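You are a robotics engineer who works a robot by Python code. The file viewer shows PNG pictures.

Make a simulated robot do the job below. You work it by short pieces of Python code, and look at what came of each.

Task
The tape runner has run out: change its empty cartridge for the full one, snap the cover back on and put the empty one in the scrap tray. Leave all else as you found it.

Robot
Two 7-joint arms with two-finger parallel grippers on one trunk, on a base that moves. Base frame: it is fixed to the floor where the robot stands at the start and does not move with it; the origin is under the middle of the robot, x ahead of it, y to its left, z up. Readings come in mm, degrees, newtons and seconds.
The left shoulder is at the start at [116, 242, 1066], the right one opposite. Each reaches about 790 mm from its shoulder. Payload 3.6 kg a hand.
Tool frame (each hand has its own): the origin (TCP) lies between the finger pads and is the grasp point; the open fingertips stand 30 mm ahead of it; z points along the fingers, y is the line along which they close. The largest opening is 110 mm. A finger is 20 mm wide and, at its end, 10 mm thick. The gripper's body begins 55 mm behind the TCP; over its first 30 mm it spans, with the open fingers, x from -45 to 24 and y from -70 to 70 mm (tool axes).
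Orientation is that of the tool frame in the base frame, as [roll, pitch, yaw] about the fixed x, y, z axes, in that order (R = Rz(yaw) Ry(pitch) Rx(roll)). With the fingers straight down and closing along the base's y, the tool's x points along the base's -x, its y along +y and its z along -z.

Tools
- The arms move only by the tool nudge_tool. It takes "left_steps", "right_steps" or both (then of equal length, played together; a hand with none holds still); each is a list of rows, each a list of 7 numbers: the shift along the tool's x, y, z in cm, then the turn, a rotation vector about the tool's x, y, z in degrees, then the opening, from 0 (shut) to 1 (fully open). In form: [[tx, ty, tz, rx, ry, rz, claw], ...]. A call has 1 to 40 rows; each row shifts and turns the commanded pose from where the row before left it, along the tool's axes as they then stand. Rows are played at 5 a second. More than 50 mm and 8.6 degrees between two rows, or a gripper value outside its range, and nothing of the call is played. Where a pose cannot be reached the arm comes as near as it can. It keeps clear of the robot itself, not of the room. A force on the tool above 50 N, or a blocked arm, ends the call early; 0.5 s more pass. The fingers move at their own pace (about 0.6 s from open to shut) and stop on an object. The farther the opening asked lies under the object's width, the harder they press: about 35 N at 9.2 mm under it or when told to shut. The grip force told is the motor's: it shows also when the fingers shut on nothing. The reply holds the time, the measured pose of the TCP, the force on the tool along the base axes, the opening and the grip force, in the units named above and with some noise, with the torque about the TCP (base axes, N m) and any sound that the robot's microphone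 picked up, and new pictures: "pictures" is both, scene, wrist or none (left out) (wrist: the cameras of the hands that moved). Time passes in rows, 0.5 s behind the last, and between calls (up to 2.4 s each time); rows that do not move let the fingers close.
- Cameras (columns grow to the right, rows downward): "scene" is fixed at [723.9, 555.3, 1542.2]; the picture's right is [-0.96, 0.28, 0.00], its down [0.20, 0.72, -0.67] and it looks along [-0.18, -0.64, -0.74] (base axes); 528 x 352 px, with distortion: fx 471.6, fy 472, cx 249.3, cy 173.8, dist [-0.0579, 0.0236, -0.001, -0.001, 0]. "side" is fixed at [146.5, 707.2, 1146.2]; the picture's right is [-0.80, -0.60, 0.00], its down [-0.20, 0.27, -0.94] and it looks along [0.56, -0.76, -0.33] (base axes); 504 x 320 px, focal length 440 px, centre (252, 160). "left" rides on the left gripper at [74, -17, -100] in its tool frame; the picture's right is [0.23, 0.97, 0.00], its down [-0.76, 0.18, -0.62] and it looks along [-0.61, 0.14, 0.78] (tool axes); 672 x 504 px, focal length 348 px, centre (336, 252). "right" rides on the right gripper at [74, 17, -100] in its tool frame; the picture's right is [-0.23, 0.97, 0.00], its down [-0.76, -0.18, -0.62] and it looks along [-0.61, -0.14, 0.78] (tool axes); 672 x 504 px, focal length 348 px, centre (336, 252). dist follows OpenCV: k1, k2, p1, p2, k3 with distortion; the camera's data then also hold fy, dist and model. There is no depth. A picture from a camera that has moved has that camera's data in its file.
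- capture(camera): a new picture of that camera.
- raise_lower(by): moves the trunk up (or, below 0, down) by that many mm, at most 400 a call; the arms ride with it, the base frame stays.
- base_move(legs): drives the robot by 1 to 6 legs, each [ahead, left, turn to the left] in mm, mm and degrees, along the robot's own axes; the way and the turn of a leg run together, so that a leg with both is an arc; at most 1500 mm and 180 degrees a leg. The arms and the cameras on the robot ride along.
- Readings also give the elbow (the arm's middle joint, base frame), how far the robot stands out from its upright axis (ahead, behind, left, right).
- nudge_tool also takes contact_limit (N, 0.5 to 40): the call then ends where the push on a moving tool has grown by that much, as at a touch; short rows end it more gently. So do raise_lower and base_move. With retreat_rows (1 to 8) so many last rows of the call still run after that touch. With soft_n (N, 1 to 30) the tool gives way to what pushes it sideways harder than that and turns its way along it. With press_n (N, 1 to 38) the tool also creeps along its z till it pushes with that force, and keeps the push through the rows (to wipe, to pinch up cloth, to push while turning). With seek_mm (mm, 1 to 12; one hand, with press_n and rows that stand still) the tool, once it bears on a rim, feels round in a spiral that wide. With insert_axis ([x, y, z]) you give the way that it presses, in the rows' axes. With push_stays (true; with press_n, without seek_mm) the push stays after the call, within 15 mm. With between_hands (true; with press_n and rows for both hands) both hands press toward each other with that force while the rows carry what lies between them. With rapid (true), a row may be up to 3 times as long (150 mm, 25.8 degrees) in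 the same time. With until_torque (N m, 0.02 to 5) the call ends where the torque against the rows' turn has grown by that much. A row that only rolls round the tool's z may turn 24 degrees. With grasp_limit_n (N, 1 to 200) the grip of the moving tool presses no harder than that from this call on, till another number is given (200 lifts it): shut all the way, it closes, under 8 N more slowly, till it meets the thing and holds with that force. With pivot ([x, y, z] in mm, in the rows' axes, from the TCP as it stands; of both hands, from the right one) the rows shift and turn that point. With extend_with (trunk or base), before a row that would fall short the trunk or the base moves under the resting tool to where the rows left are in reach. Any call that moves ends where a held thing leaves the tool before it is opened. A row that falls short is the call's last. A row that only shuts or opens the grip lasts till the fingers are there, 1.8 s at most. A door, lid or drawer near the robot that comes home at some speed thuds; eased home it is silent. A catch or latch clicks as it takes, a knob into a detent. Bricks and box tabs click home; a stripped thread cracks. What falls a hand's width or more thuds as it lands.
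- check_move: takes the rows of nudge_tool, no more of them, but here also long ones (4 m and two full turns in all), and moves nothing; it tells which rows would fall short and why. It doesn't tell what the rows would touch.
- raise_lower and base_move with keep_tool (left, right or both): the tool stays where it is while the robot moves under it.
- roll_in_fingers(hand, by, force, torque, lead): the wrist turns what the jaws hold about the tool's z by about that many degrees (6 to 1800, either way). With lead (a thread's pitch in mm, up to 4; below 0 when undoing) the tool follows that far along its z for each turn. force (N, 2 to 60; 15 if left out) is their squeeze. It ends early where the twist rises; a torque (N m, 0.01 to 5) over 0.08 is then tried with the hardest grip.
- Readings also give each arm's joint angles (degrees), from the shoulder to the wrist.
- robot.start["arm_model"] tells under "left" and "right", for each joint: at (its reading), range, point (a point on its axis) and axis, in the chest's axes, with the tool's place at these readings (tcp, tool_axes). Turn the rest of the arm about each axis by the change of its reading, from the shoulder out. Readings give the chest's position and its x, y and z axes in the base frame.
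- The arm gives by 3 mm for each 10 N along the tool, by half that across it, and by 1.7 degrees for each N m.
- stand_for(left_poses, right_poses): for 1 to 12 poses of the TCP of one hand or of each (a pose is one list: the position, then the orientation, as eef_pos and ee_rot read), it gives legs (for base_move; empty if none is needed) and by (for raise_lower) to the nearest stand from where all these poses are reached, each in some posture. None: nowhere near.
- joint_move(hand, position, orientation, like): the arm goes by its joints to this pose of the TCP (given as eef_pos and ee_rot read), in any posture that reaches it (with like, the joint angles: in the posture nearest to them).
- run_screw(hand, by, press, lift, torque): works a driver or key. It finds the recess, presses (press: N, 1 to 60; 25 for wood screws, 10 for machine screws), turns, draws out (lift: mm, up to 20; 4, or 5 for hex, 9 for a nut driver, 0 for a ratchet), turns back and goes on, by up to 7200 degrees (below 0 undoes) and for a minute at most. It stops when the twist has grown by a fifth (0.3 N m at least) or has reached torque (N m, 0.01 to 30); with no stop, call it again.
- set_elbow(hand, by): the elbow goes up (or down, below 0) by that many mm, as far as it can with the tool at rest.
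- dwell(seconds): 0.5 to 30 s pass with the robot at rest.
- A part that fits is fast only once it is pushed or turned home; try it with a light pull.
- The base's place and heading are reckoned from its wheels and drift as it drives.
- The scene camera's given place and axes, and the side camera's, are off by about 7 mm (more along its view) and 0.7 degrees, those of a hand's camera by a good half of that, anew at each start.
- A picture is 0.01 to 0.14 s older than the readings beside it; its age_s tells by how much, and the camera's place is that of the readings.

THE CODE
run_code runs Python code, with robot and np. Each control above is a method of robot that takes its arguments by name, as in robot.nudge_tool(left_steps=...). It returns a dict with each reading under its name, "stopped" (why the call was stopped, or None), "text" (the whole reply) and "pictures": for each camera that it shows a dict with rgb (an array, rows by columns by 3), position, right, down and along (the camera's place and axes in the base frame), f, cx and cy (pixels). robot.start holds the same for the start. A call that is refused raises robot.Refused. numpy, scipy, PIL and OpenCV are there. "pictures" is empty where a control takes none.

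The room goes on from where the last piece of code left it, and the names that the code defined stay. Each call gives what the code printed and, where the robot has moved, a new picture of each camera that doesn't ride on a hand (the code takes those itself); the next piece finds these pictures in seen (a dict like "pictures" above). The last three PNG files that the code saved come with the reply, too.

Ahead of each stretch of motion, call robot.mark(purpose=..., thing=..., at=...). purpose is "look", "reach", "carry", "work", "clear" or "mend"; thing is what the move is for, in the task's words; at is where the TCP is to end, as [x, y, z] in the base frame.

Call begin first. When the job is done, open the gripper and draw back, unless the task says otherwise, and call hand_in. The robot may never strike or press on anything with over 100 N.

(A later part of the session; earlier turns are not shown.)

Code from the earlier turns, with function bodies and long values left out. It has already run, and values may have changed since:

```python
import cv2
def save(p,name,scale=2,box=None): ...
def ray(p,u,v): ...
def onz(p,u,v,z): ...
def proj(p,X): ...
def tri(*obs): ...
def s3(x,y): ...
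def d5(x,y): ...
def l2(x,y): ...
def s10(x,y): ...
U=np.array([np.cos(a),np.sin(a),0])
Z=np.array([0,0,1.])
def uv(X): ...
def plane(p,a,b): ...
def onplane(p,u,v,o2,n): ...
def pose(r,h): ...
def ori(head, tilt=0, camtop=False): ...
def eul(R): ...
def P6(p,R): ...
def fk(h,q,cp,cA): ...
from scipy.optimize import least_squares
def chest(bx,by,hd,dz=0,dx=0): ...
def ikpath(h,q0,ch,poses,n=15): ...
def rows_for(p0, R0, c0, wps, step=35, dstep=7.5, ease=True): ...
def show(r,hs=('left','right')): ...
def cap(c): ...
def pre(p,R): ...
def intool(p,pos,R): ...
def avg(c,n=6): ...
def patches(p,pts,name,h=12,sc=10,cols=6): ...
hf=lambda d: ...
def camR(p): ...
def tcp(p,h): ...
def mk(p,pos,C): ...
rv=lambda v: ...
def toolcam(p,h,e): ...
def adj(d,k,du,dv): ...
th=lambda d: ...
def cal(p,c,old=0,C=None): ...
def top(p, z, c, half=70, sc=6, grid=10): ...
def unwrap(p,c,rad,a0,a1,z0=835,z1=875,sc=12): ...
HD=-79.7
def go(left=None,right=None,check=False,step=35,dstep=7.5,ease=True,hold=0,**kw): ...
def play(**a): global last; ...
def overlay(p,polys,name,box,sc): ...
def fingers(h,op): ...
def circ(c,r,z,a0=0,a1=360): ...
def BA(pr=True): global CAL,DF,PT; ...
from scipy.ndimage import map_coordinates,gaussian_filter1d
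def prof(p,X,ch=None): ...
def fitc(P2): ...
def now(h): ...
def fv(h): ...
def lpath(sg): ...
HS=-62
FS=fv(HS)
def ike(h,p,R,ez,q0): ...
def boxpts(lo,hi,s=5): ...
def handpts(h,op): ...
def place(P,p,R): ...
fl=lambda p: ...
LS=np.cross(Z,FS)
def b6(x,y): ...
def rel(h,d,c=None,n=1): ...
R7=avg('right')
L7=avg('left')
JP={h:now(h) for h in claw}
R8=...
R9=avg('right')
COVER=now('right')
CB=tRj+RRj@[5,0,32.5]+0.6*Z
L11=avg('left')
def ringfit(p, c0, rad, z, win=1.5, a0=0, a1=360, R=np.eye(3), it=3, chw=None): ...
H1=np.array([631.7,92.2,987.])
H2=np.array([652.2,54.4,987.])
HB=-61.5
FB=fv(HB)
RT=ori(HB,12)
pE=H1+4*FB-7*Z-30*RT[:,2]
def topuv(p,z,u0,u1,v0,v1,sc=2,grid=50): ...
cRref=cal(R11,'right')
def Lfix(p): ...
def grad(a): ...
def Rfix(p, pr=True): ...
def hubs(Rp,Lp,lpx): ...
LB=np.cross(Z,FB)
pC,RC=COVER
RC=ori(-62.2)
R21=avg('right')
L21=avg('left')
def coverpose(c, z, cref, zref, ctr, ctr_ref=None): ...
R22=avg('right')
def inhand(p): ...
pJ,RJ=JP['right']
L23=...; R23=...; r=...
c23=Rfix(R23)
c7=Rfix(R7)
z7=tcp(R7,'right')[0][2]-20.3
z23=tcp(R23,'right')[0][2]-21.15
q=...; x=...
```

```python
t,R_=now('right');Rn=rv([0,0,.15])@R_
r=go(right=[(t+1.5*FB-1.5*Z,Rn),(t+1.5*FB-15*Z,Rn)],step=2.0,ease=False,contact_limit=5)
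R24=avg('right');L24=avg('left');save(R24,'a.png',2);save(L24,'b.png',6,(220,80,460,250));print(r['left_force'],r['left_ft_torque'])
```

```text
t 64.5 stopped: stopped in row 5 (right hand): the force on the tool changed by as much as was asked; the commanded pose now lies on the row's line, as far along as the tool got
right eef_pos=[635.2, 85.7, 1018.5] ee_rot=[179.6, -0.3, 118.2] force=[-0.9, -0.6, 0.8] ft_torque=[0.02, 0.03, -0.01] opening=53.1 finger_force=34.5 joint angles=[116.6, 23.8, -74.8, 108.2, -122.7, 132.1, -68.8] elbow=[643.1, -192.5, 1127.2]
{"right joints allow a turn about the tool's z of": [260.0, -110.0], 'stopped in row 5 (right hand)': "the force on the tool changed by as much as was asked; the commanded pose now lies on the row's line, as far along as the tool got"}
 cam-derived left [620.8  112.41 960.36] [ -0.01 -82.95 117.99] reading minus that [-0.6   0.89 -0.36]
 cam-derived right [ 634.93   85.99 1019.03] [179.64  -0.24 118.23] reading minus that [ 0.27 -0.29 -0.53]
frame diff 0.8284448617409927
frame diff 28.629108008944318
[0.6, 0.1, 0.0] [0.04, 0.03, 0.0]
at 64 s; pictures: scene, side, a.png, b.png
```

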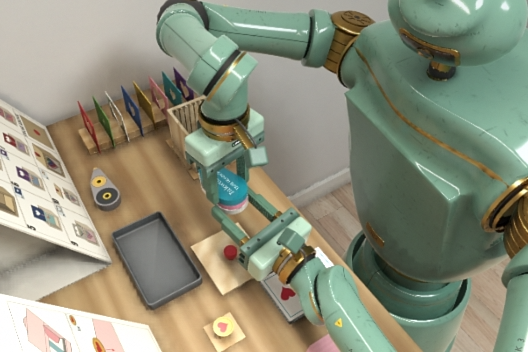

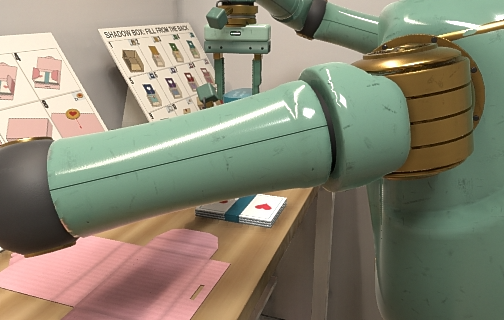

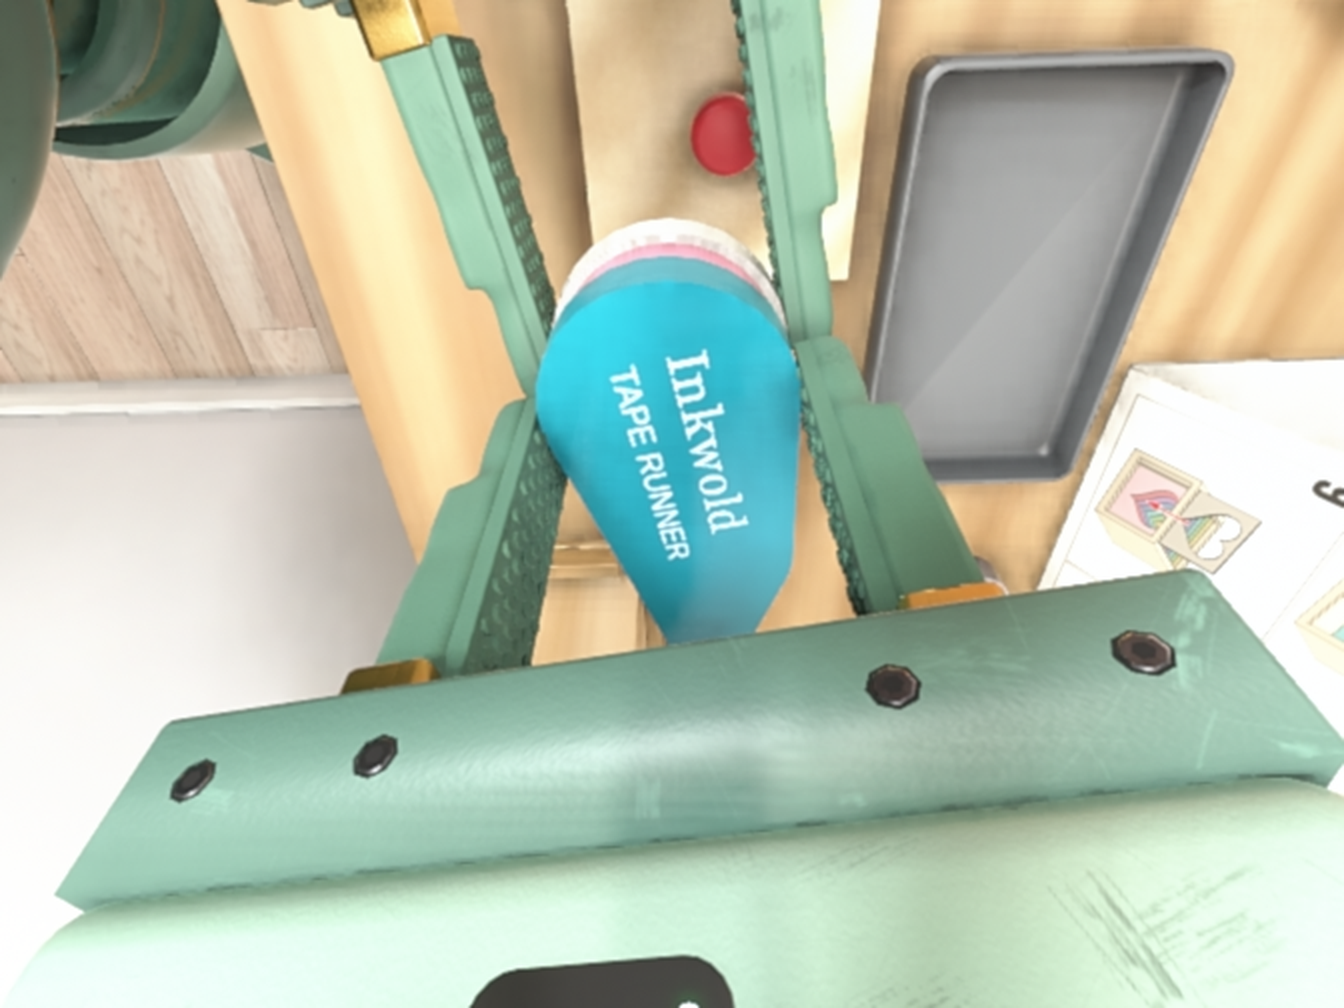

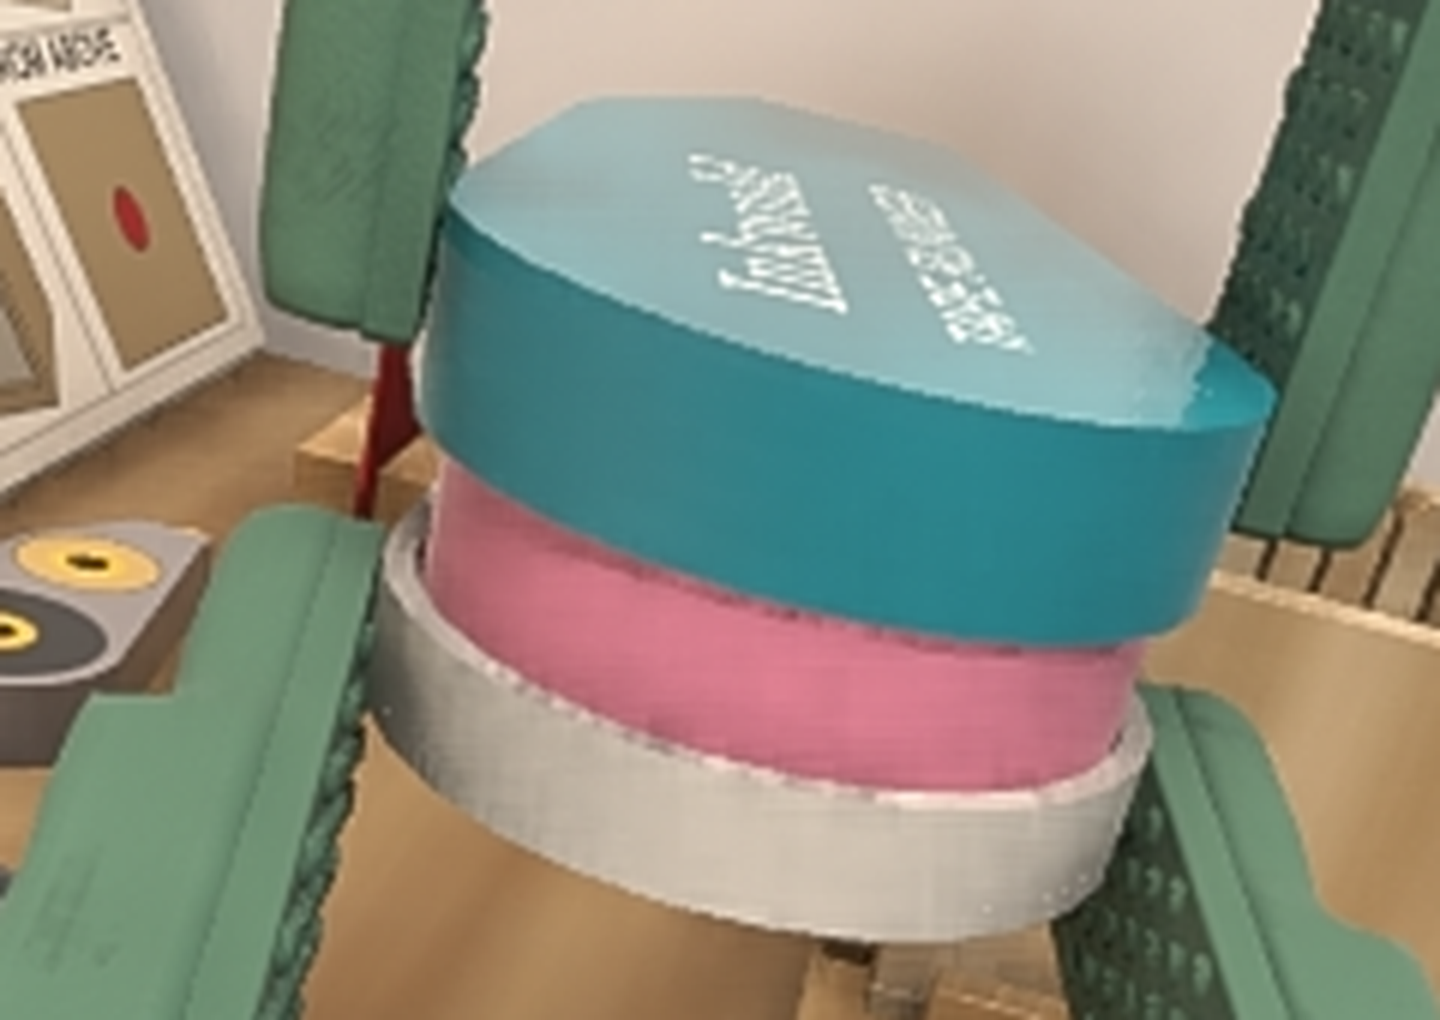

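```python
def Rfix2(p,ztcp):
    c=cal(p,'right');c['position']=c['position']+Z*(ztcp-tcp(p,'right')[0][2]);ds=[]
    for s in (-1,1):
        ctr=H1-23*FB+s*35*LB;A=grad(top(cRref,972,ctr,7,10,0));B=grad(top(c,972,ctr,11,10,0))
        m=cv2.matchTemplate(B,A,cv2.TM_CCOEFF_NORMED);i,j=np.unravel_index(m.argmax(),m.shape);ds.append([-(i-40)/10,-(j-40)/10])
    c['position']=c['position']-np.r_[np.mean(ds,0),0];return c
def offs(Rp,Lp,dzs):
    c7=Rfix2(R7,988.3+20.3)
    for dz in dzs:
        x,q=coverpose(Rfix2(Rp,988.3+dz+21.15),988.3+dz,c7,988.3,CB);y,q2=coverpose(Lfix(Lp),988.3+dz,Lfix(L7),988.3,CB)
        m=lambda x:np.array([x[:2]@FB[:2]+.16*x[3],x[:2]@LB[:2],x[2],x[3]])
        print(dz,'R along,left,yaw,scale',m(x),round(q,2),' L',m(y),round(q2,2))
offs(R23,L23,[12.7,13.0,13.3]);offs(R24,L24,[9.6,10,10.4,10.8])
for p in (L11,L21,L24):
    print([ (lambda d:np.array([d@FB,d@LB]))(ringfit(Lfix(p),h,4.2,987,1.2)[0]-h) for h in (H1,H2)] if p is not L24 else '')
```

```text
12.7 R along,left,yaw,scale [-1.4  -0.12 -0.2  -0.07] 1.0  L [-2.71  0.14 -0.1  -1.18] 0.87
13.0 R along,left,yaw,scale [-1.41 -0.05 -0.2  -0.07] 1.0  L [-4.58  0.4  -0.1  -2.44] 0.87
13.3 R along,left,yaw,scale [-1.57 -0.02 -0.2  -0.07] 1.0  L [-1.66  0.79 -0.26 -1.83] 0.29
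9.6 R along,left,yaw,scale [ 1.15 -0.5  -0.22  0.  ] 1.0  L [ 0.68 -1.   -0.15  1.52] 0.31
10 R along,left,yaw,scale [ 1.   -0.48 -0.22  0.  ] 1.0  L [ 2.86 -0.63 -0.14  0.12] 0.88
10.4 R along,left,yaw,scale [ 0.87 -0.4  -0.22  0.  ] 1.0  L [ 0.54 -0.3  -0.15 -1.37] 0.88
10.8 R along,left,yaw,scale [ 0.71 -0.38 -0.22  0.  ] 1.0  L [-1.78  0.02 -0.15 -2.88] 0.88
[array([ 0.05, -0.33]), array([-0.58, -0.32])]
[array([-0.42, -0.38]), array([-1.26,  0.3 ])]
at 64 s; pictures: none, as the robot has not moved
```

```python
t,R_=now('right');Rn=rv([0,0,.3])@R_
r=go(right=[(t-1.3*FB+.5*LB+.4*Z,Rn)],step=3,ease=False)
R25=avg('right');L25=avg('left');offs(R25,L25,[10,10.4,10.8,11.2]);save(L25,'b.png',6,(220,80,460,250))
```

```text
t 65.0 stopped: None
right eef_pos=[634.6, 87.7, 1017.5] ee_rot=[179.6, -0.3, 118.7] force=[0.0, -0.5, 0.4] ft_torque=[-0.01, 0.0, -0.01] opening=53.1 finger_force=35.4 joint angles=[116.7, 23.5, -75.0, 108.0, -122.6, 132.0, -69.3] elbow=[642.3, -191.7, 1126.8]
{"right joints allow a turn about the tool's z of": [260.0, -110.0]}
 cam-derived left [620.75 112.31 960.46] [ -0.09 -82.95 118.12] reading minus that [-0.65  0.89 -0.36]
 cam-derived right [ 634.5    87.8  1018.27] [179.63  -0.29 118.69] reading minus that [ 0.1  -0.1  -0.77]
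frame diff 7.600793847631645
frame diff 2.8019150368480727
10 R along,left,yaw,scale [ 0.31  0.1   0.19 -0.11] 1.0  L [ 2.79 -0.15  0.51  0.92] 0.89
10.4 R along,left,yaw,scale [ 0.15  0.13  0.19 -0.11] 1.0  L [ 0.49  0.16  0.52 -0.56] 0.89
10.8 R along,left,yaw,scale [-0.    0.16  0.19 -0.11] 1.0  L [-1.84  0.47  0.52 -2.13] 0.89
11.2 R along,left,yaw,scale [-0.14  0.23  0.19 -0.12] 1.0  L [-4.17  0.78  0.51 -3.68] 0.89
at 65 s; pictures: scene, side, b.png
```

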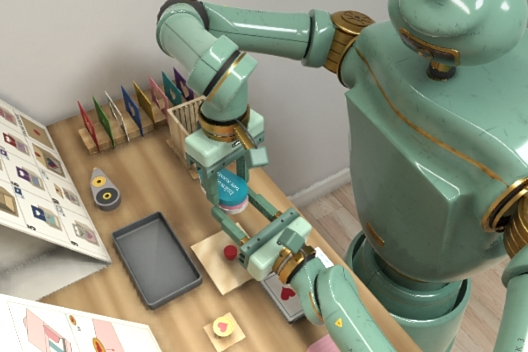

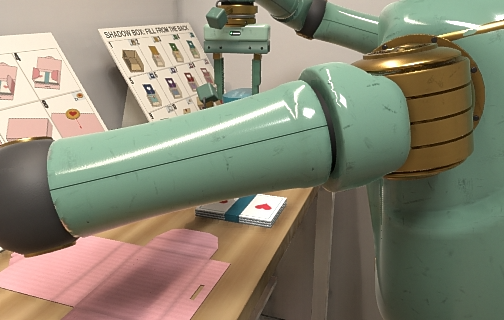

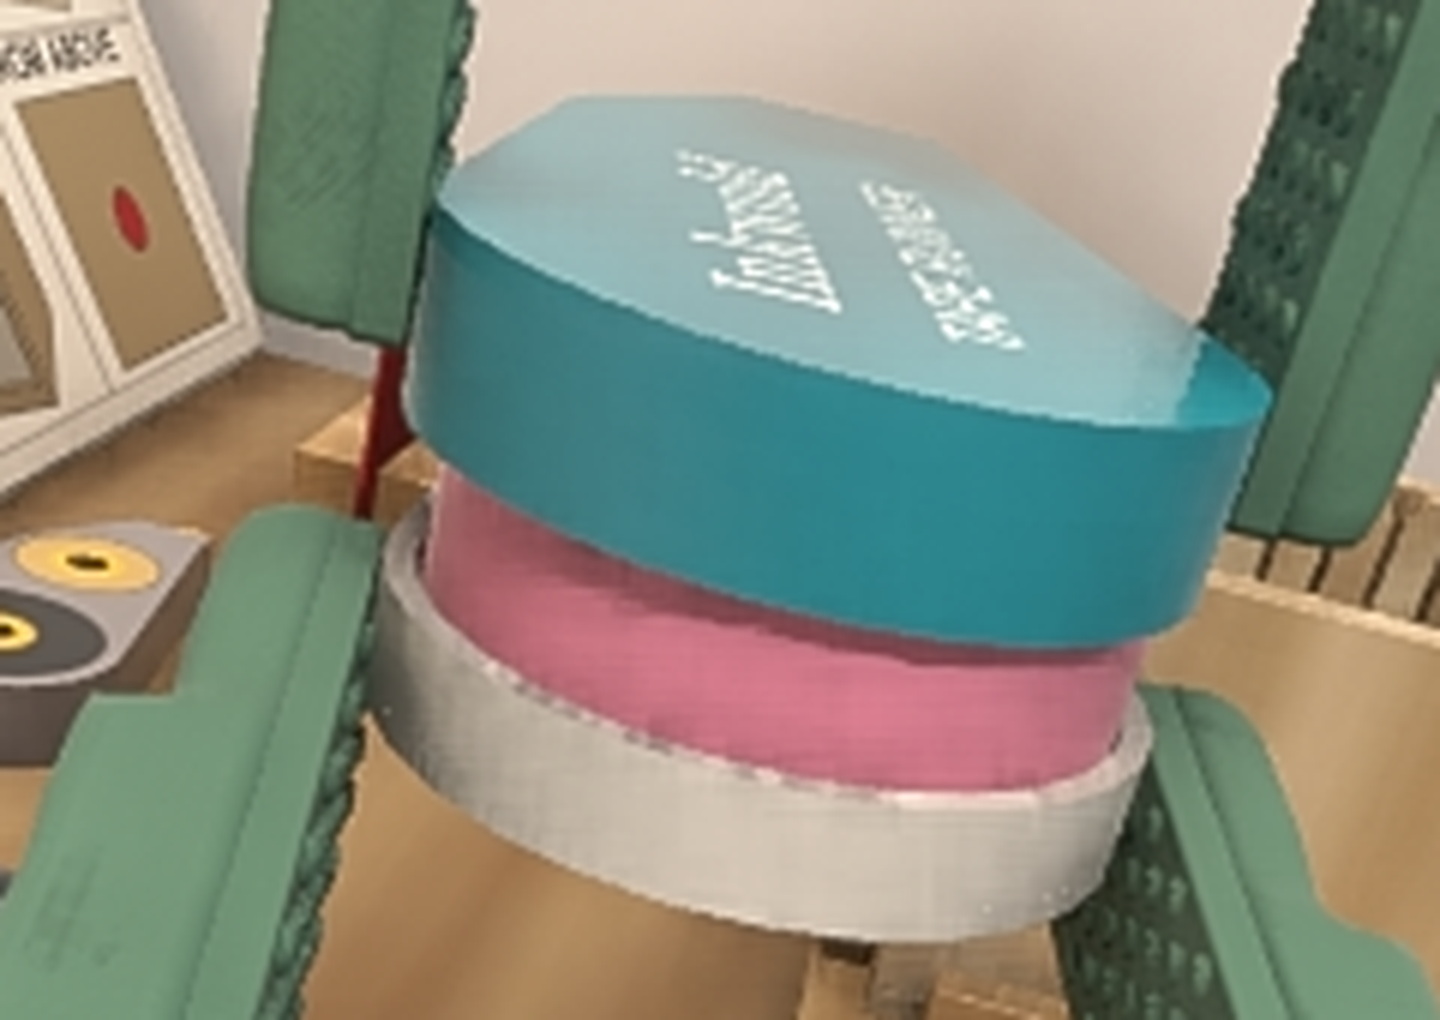

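```python
robot.mark(purpose='work',thing='tape runner cover',at=[634,88,1004])
r=play(right_steps=rel('right',-.3*FB-.5*Z,0)+rel('right',-12*Z,0,8),contact_limit=6)
R26=avg('right');L26=avg('left');save(R26,'a.png',2);save(L26,'b.png',6,(220,80,460,250));print(r['left_force'],r['left_ft_torque']);offs(R26,L26,[0,.4,.8,1.2])
```

```text
t 67.2 stopped: None
right eef_pos=[634.3, 88.5, 1008.5] ee_rot=[179.6, -0.3, 118.7] force=[-0.9, -3.1, 2.9] ft_torque=[-0.03, 0.07, 0.02] opening=53.1 finger_force=34.5 joint angles=[115.3, 23.6, -75.5, 108.7, -123.2, 130.9, -68.3] elbow=[645.0, -193.3, 1122.0]
{"right joints allow a turn about the tool's z of": [260.0, -110.0], 'heard': 'snap'}
 cam-derived left [622.06 112.95 960.77] [  0.52 -83.08 117.6 ] reading minus that [0.44 1.45 0.03]
 cam-derived right [ 634.2    88.43 1007.54] [179.7   -0.29 118.68] reading minus that [0.1  0.07 0.96]
frame diff 6.337850765306122
frame diff 3.187103371441169
[0.1, 1.7, -3.1] [0.04, 0.07, -0.01]
0 R along,left,yaw,scale [-0.15  0.08  0.2  -0.1 ] 1.0  L [ 1.26 -0.06  0.38  1.56] 0.93
0.4 R along,left,yaw,scale [-0.3   0.11  0.2  -0.1 ] 1.0  L [-0.41  0.16  0.38  0.45] 0.93
0.8 R along,left,yaw,scale [-0.5   0.16  0.2  -0.1 ] 1.0  L [-2.07  0.39  0.37 -0.69] 0.93
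1.2 R along,left,yaw,scale [-0.59  0.21  0.2  -0.1 ] 1.0  L [-3.74  0.61  0.38 -1.82] 0.94
at 67 s; pictures: scene, side, a.png, b.png
```

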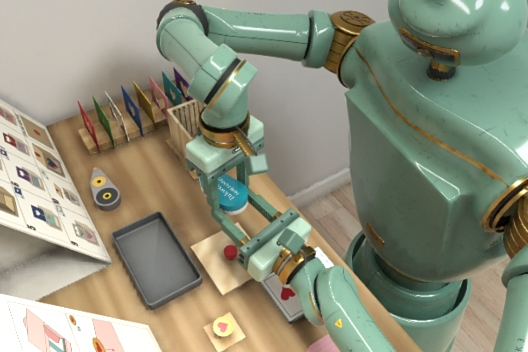

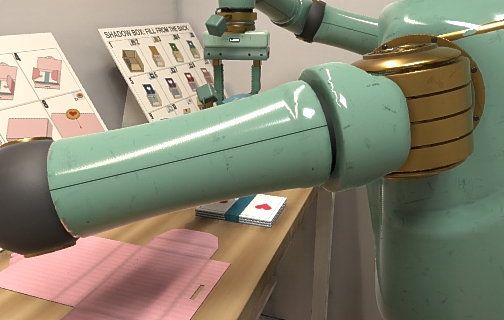

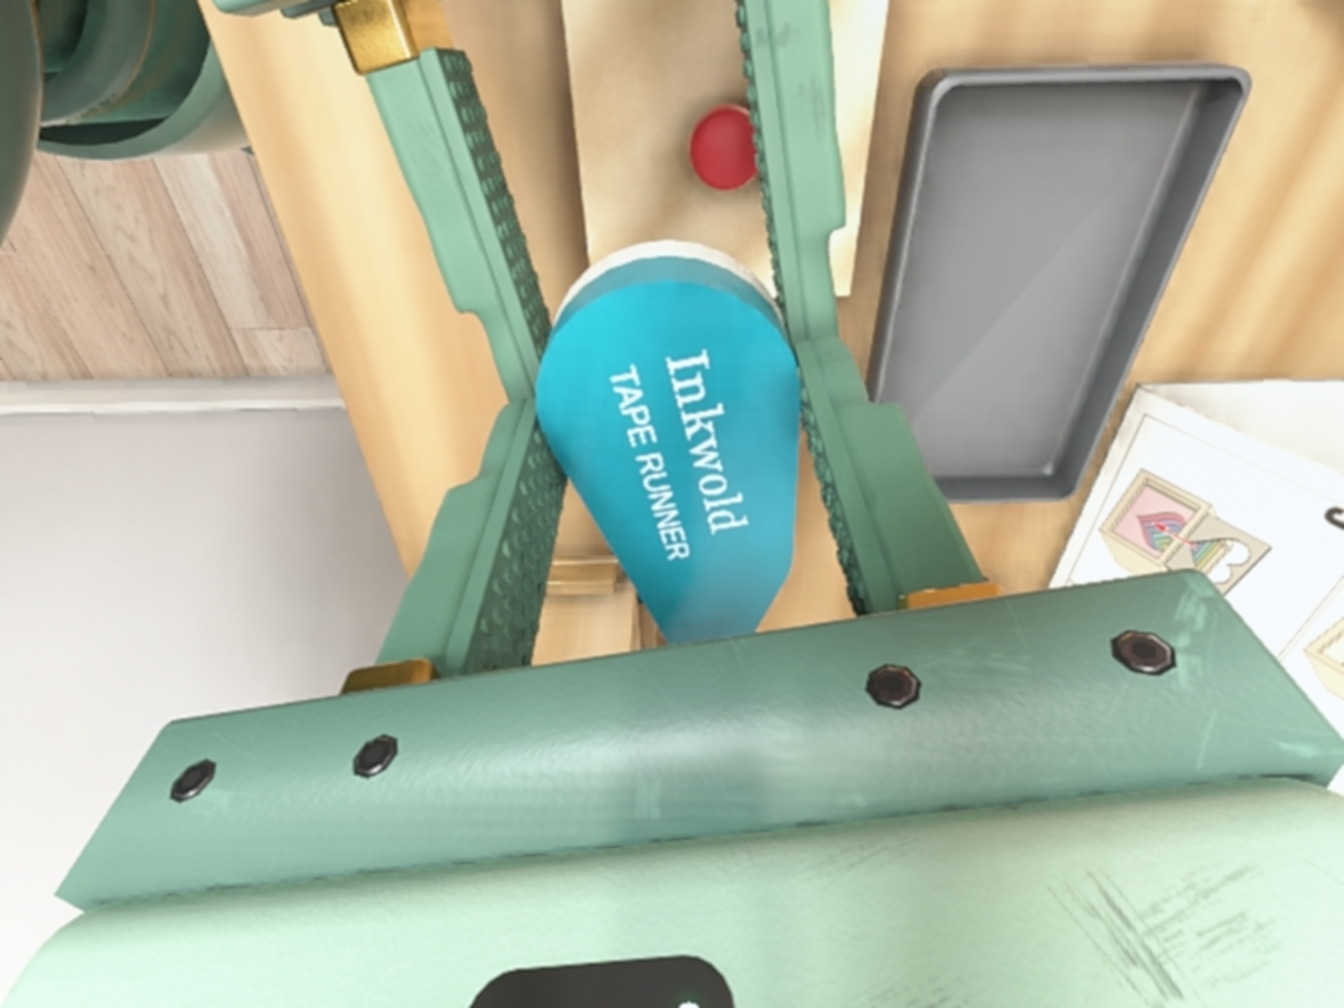

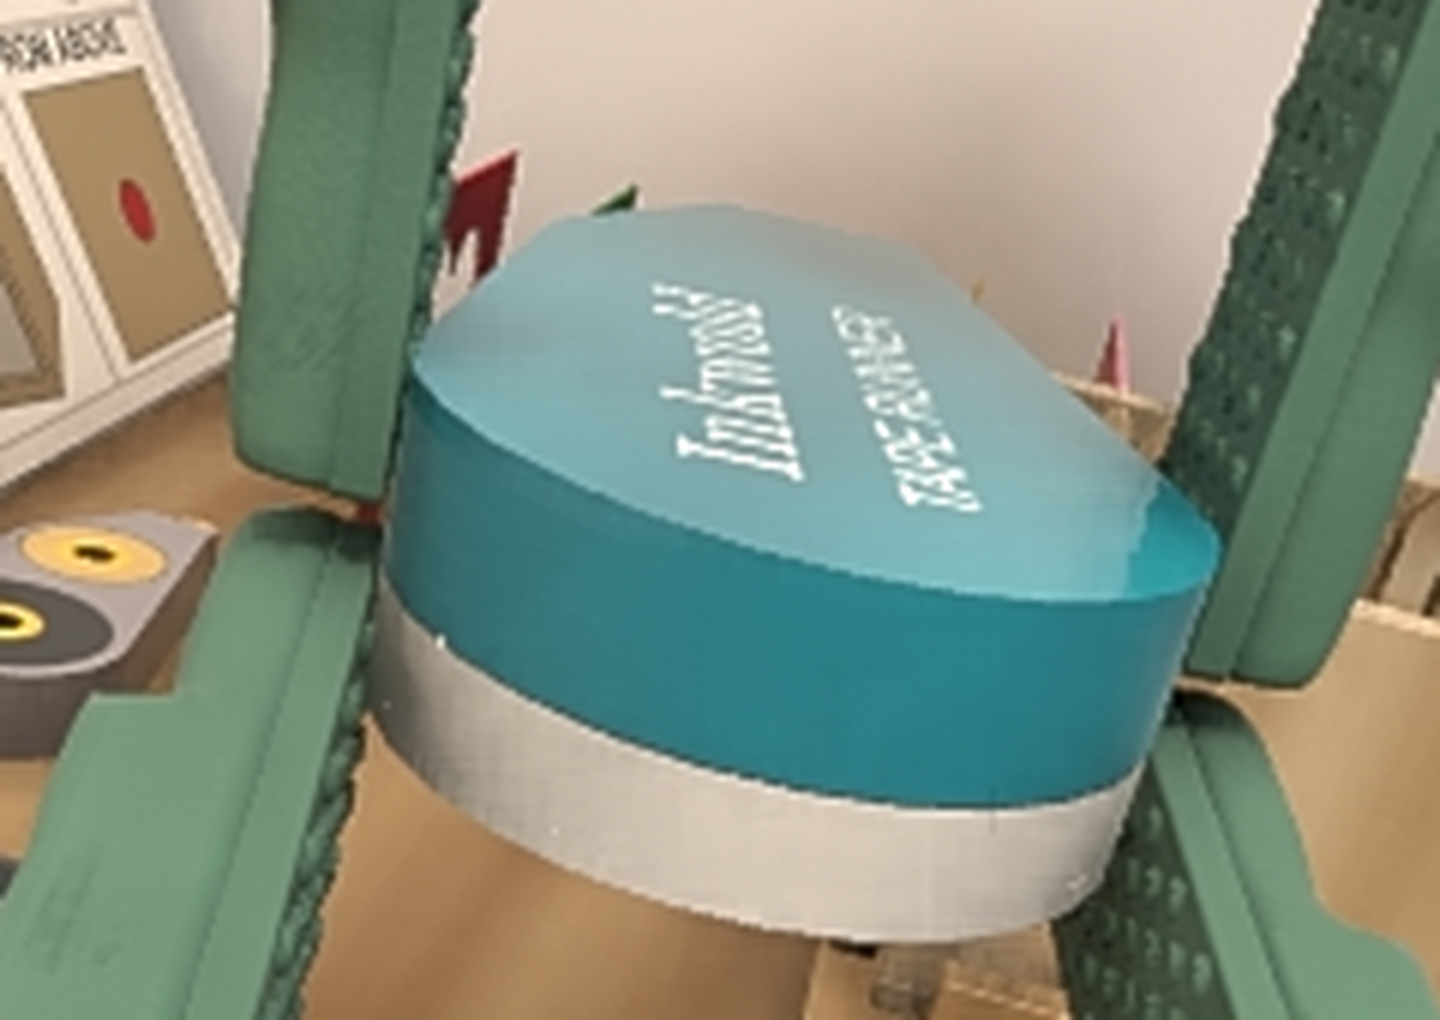

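```python
r=play(right_steps=rel('right',-2.5*Z,0,2)+[[0]*7]*2,contact_limit=10)
fz=(r.get('right_mean force') or r['right_force'])[2]
up=min(.45*(fz+2),7);print(fz,up)
r=play(right_steps=rel('right',up*Z,0,3)+[[0]*7]*3)
R27=avg('right');L27=avg('left');save(L27,'b.png',6,(220,80,460,250));offs(R27,L27,[0,.4])
```

```text
t 68.1 stopped: None
right eef_pos=[634.2, 88.0, 1006.5] ee_rot=[179.7, -0.4, 118.7] force=[-0.4, -2.2, 8.0] ft_torque=[-0.06, 0.04, -0.02] opening=53.1 finger_force=35.3 joint angles=[115.1, 23.7, -75.4, 109.0, -123.3, 130.7, -68.1] elbow=[642.5, -191.5, 1117.6]
{'left_mean force': [-0.1, 2.39, -7.63], 'right_mean force': [0.31, -2.41, 6.98], "right joints allow a turn about the tool's z of": [260.0, -110.0]}
 cam-derived left [621.16 112.59 958.76] [  0.38 -83.21 117.76] reading minus that [-0.06  0.21  0.24]
 cam-derived right [ 634.78   89.09 1006.56] [179.72  -0.4  118.67] reading minus that [-0.58 -1.09 -0.06]
6.98 4.041
t 69.4 stopped: None
right eef_pos=[633.0, 87.5, 1007.7] ee_rot=[179.6, -0.2, 118.5] force=[0.7, -2.7, 2.9] ft_torque=[-0.1, -0.06, -0.01] opening=53.1 finger_force=35.4 joint angles=[115.5, 23.7, -75.5, 108.9, -123.2, 130.9, -68.1] elbow=[641.6, -191.3, 1119.9]
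{'left_mean force': [-0.72, 2.37, -3.07], 'right_mean force': [0.78, -2.71, 2.77], "right joints allow a turn about the tool's z of": [260.0, -110.0]}
 cam-derived left [620.49 112.42 960.88] [ -0.08 -83.07 118.09] reading minus that [ 0.61  0.08 -0.38]
 cam-derived right [ 633.68   88.32 1007.83] [179.61  -0.19 118.55] reading minus that [-0.68 -0.82 -0.13]
frame diff 8.120996315192743
frame diff 7.53842966584782
0 R along,left,yaw,scale [-0.02 -0.16  0.1   0.01] 1.0  L [ 0.01 -0.11  0.19  0.15] 0.99
0.4 R along,left,yaw,scale [-0.22 -0.11  0.1   0.01] 1.0  L [-1.64  0.12  0.19 -0.94] 0.99
at 69 s; pictures: scene, side, b.png
```

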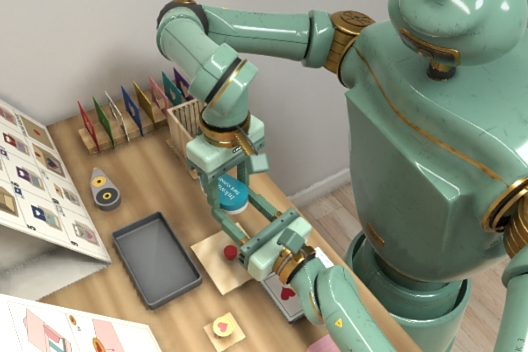

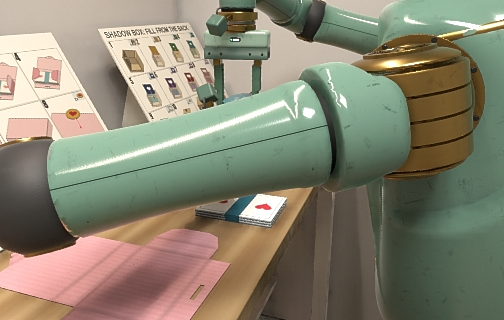

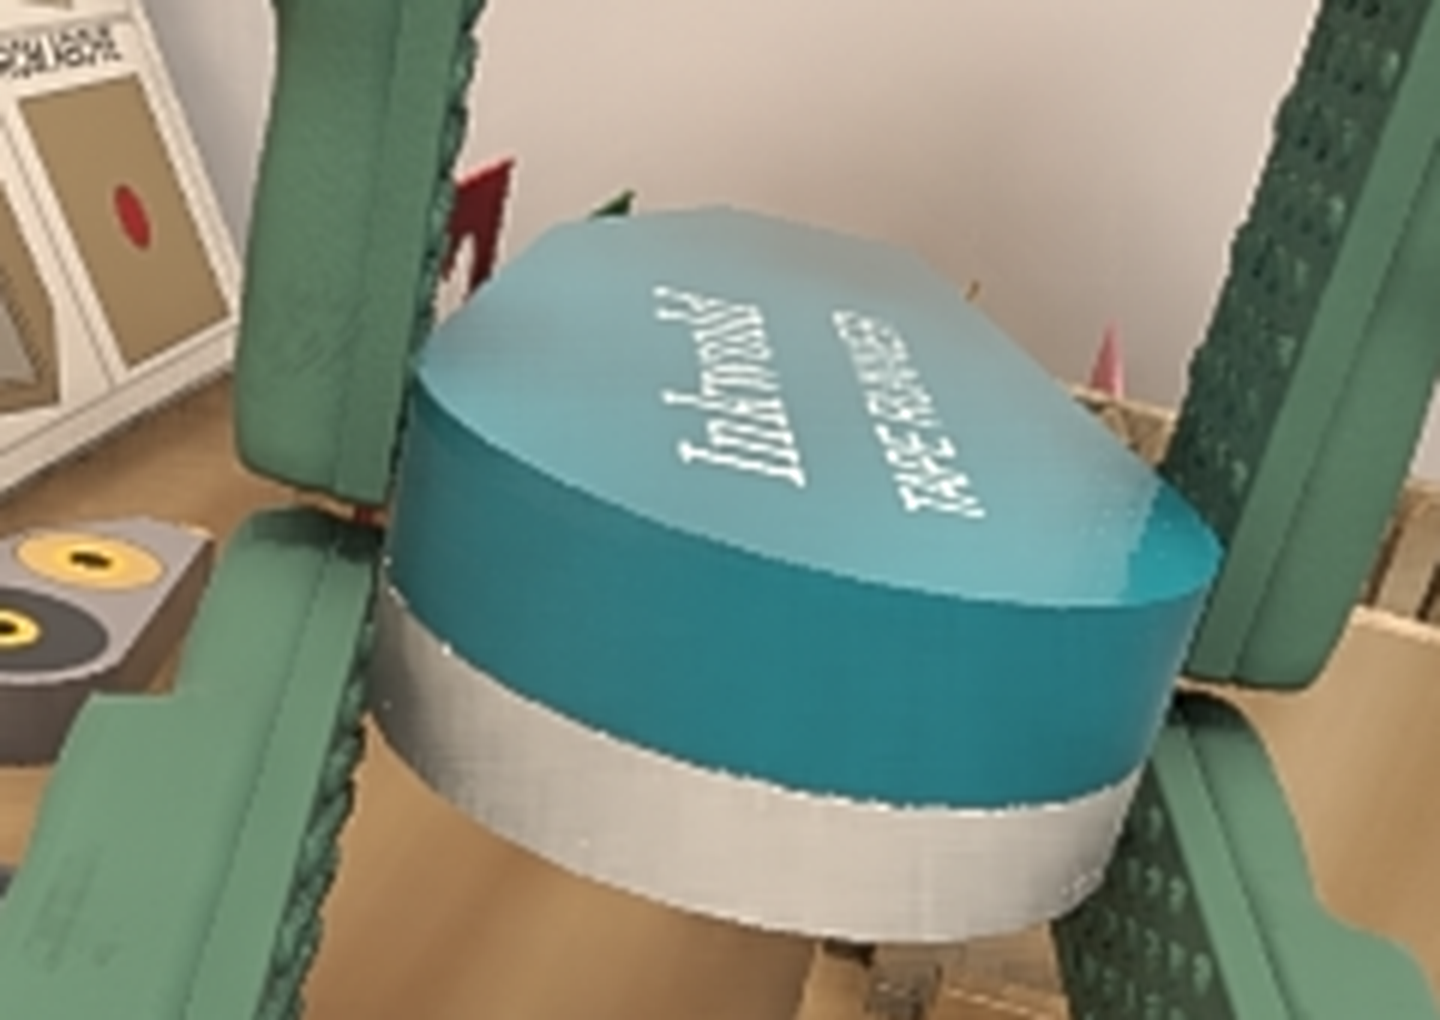

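```python
r=play(right_steps=rel('right',3.6*Z+[0,-.5,0],0,3)+[[0]*7]*3)
R28=avg('right');L28=avg('left');offs(R28,L28,[0,.4])
```

```text
t 70.7 stopped: None
right eef_pos=[633.9, 86.5, 1009.6] ee_rot=[179.5, -0.1, 118.7] force=[2.0, -1.4, -4.4] ft_torque=[-0.08, -0.09, 0.0] opening=53.1 finger_force=35.0 joint angles=[115.8, 23.6, -75.5, 108.8, -123.0, 131.0, -68.2] elbow=[645.0, -191.5, 1121.7]
{'left_mean force': [-1.29, 1.96, 2.89], 'right_mean force': [1.48, -2.21, -3.34], "right joints allow a turn about the tool's z of": [260.0, -110.0]}
 cam-derived left [620.9  111.38 962.19] [  0.12 -82.68 117.93] reading minus that [ 0.5  -0.28  0.11]
 cam-derived right [ 634.18   87.42 1010.05] [179.6   -0.05 118.68] reading minus that [-0.28 -0.92 -0.45]
frame diff 0.8403033667170572
frame diff 13.2735014723482
0 R along,left,yaw,scale [-0.13 -0.14  0.16  0.23] 1.0  L [ 0.2  -0.19  0.27 -0.24] 0.98
0.4 R along,left,yaw,scale [-0.17 -0.12  0.16  0.23] 1.0  L [-1.45  0.04  0.27 -1.35] 0.98
at 71 s; pictures: scene, side
```

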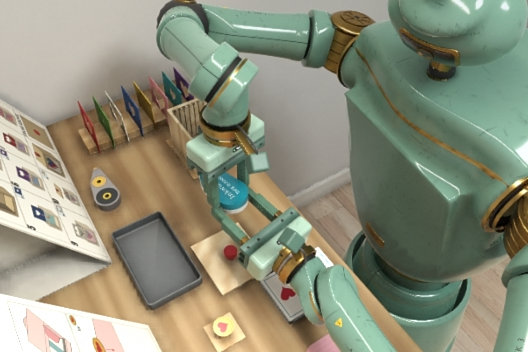

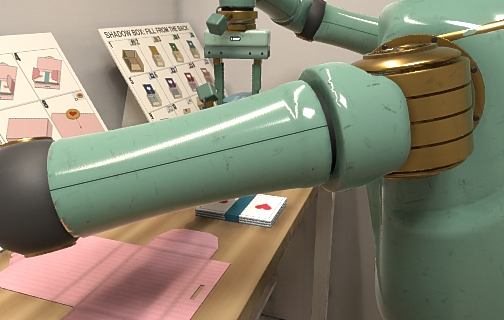

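```python
tL,RL_=now('left');pH=np.array([555.5,32.7,882.8])
lw=[(tL-45*FS,RL_,78),([615,230,990],ori(-52,95,True),85)]
rw=[([642,62,1007],ori(-64)),([575,36,960],ori(-78)),(pH+9*Z,ori(HD))]
ck=robot.check_move(left_steps=rows_for(tL,RL_,.66,lw,25))['text'];print(ck)
if ck.startswith('every'):
    robot.mark(purpose='clear',thing='tape runner body',at=[615,230,990])
    r=play(left_steps=[[0,0,0,0,0,0,73/110]])
    robot.mark(purpose='carry',thing='tape runner',at=fl(pH))
    r=go(lw,rw,step=25)
    if r['stopped'] is None and r['right_elbow'][2]>1012:
        r=play(right_steps=rel('right',-12*Z,0,6),contact_limit=3)
    R29=avg('right');L29=avg('left');save(R29,'a.png',2);save(L29,'b.png',2)
```

```text
every row is in reach
t 71.5 stopped: None
left eef_pos=[621.3, 110.7, 962.6] ee_rot=[0.5, -82.8, 117.6] force=[0.2, 0.3, 0.0] ft_torque=[-0.04, -0.01, 0.03] opening=72.7 finger_force=0.2 joint angles=[94.9, 40.4, -105.6, 130.1, 109.8, 32.6, 123.1] elbow=[470.8, 554.1, 1010.3]
{'left_mean force': [-0.31, 0.41, -0.22], 'right_mean force': [0.48, -0.96, -1.3], "left joints allow a turn about the tool's z of": [300.0, -100.0]}
 cam-derived left [621.04 110.61 962.46] [  0.55 -82.86 117.46] reading minus that [0.26 0.09 0.14]
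 cam-derived right [ 634.07   87.81 1011.15] [179.63  -0.28 118.7 ] reading minus that [ 0.13 -0.41  1.05]
t 74.0 stopped: None
left eef_pos=[616.0, 229.3, 989.5] ee_rot=[-1.2, -85.0, 129.0] force=[-0.2, -0.1, -0.7] ft_torque=[-0.02, 0.02, -0.01] opening=85.0 finger_force=0.1 joint angles=[97.8, 65.5, -103.2, 139.7, 109.2, 24.2, 131.2] elbow=[359.4, 625.0, 1036.4]
right eef_pos=[555.7, 33.1, 890.8] ee_rot=[179.8, 0.0, 100.8] force=[-0.1, 0.0, -1.9] ft_torque=[0.0, 0.03, -0.01] opening=53.1 finger_force=35.4 joint angles=[96.2, 32.4, -76.4, 136.2, -134.9, 127.2, -33.2] elbow=[635.0, -238.3, 1023.3]
{"left joints allow a turn about the tool's z of": [310.0, -90.0], "right joints allow a turn about the tool's z of": [230.0, -150.0]}
 cam-derived left [615.57 229.34 989.75] [ -1.29 -85.04 129.1 ] reading minus that [ 0.43 -0.04 -0.25]
 cam-derived right [554.57  34.12 890.83] [179.87  -0.01 100.75] reading minus that [ 1.13 -1.02 -0.03]
t 75.8 stopped: stopped in row 6 (right hand): the force on the tool changed by as much as was asked; the commanded pose now lies on the row's line, as far along as the tool got
right eef_pos=[556.0, 32.0, 882.8] ee_rot=[179.8, 0.0, 100.8] force=[0.1, -0.2, -0.6] ft_torque=[0.01, 0.01, 0.03] opening=53.1 finger_force=35.1 joint angles=[95.3, 33.0, -77.5, 136.2, -135.9, 126.1, -33.2] elbow=[631.6, -241.5, 1021.6]
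{"right joints allow a turn about the tool's z of": [220.0, -150.0], 'stopped in row 6 (right hand)': "the force on the tool changed by as much as was asked; the commanded pose now lies on the row's line, as far along as the tool got"}
 cam-derived left [615.5  229.22 989.71] [ -1.24 -85.09 129.05] reading minus that [ 0.4  -0.02 -0.21]
 cam-derived right [555.84  31.94 882.62] [179.9    0.05 100.79] reading minus that [0.16 0.06 0.18]
frame diff 8.627572672587554
frame diff 10.50178728898967
at 76 s; pictures: scene, side, a.png, b.png
```

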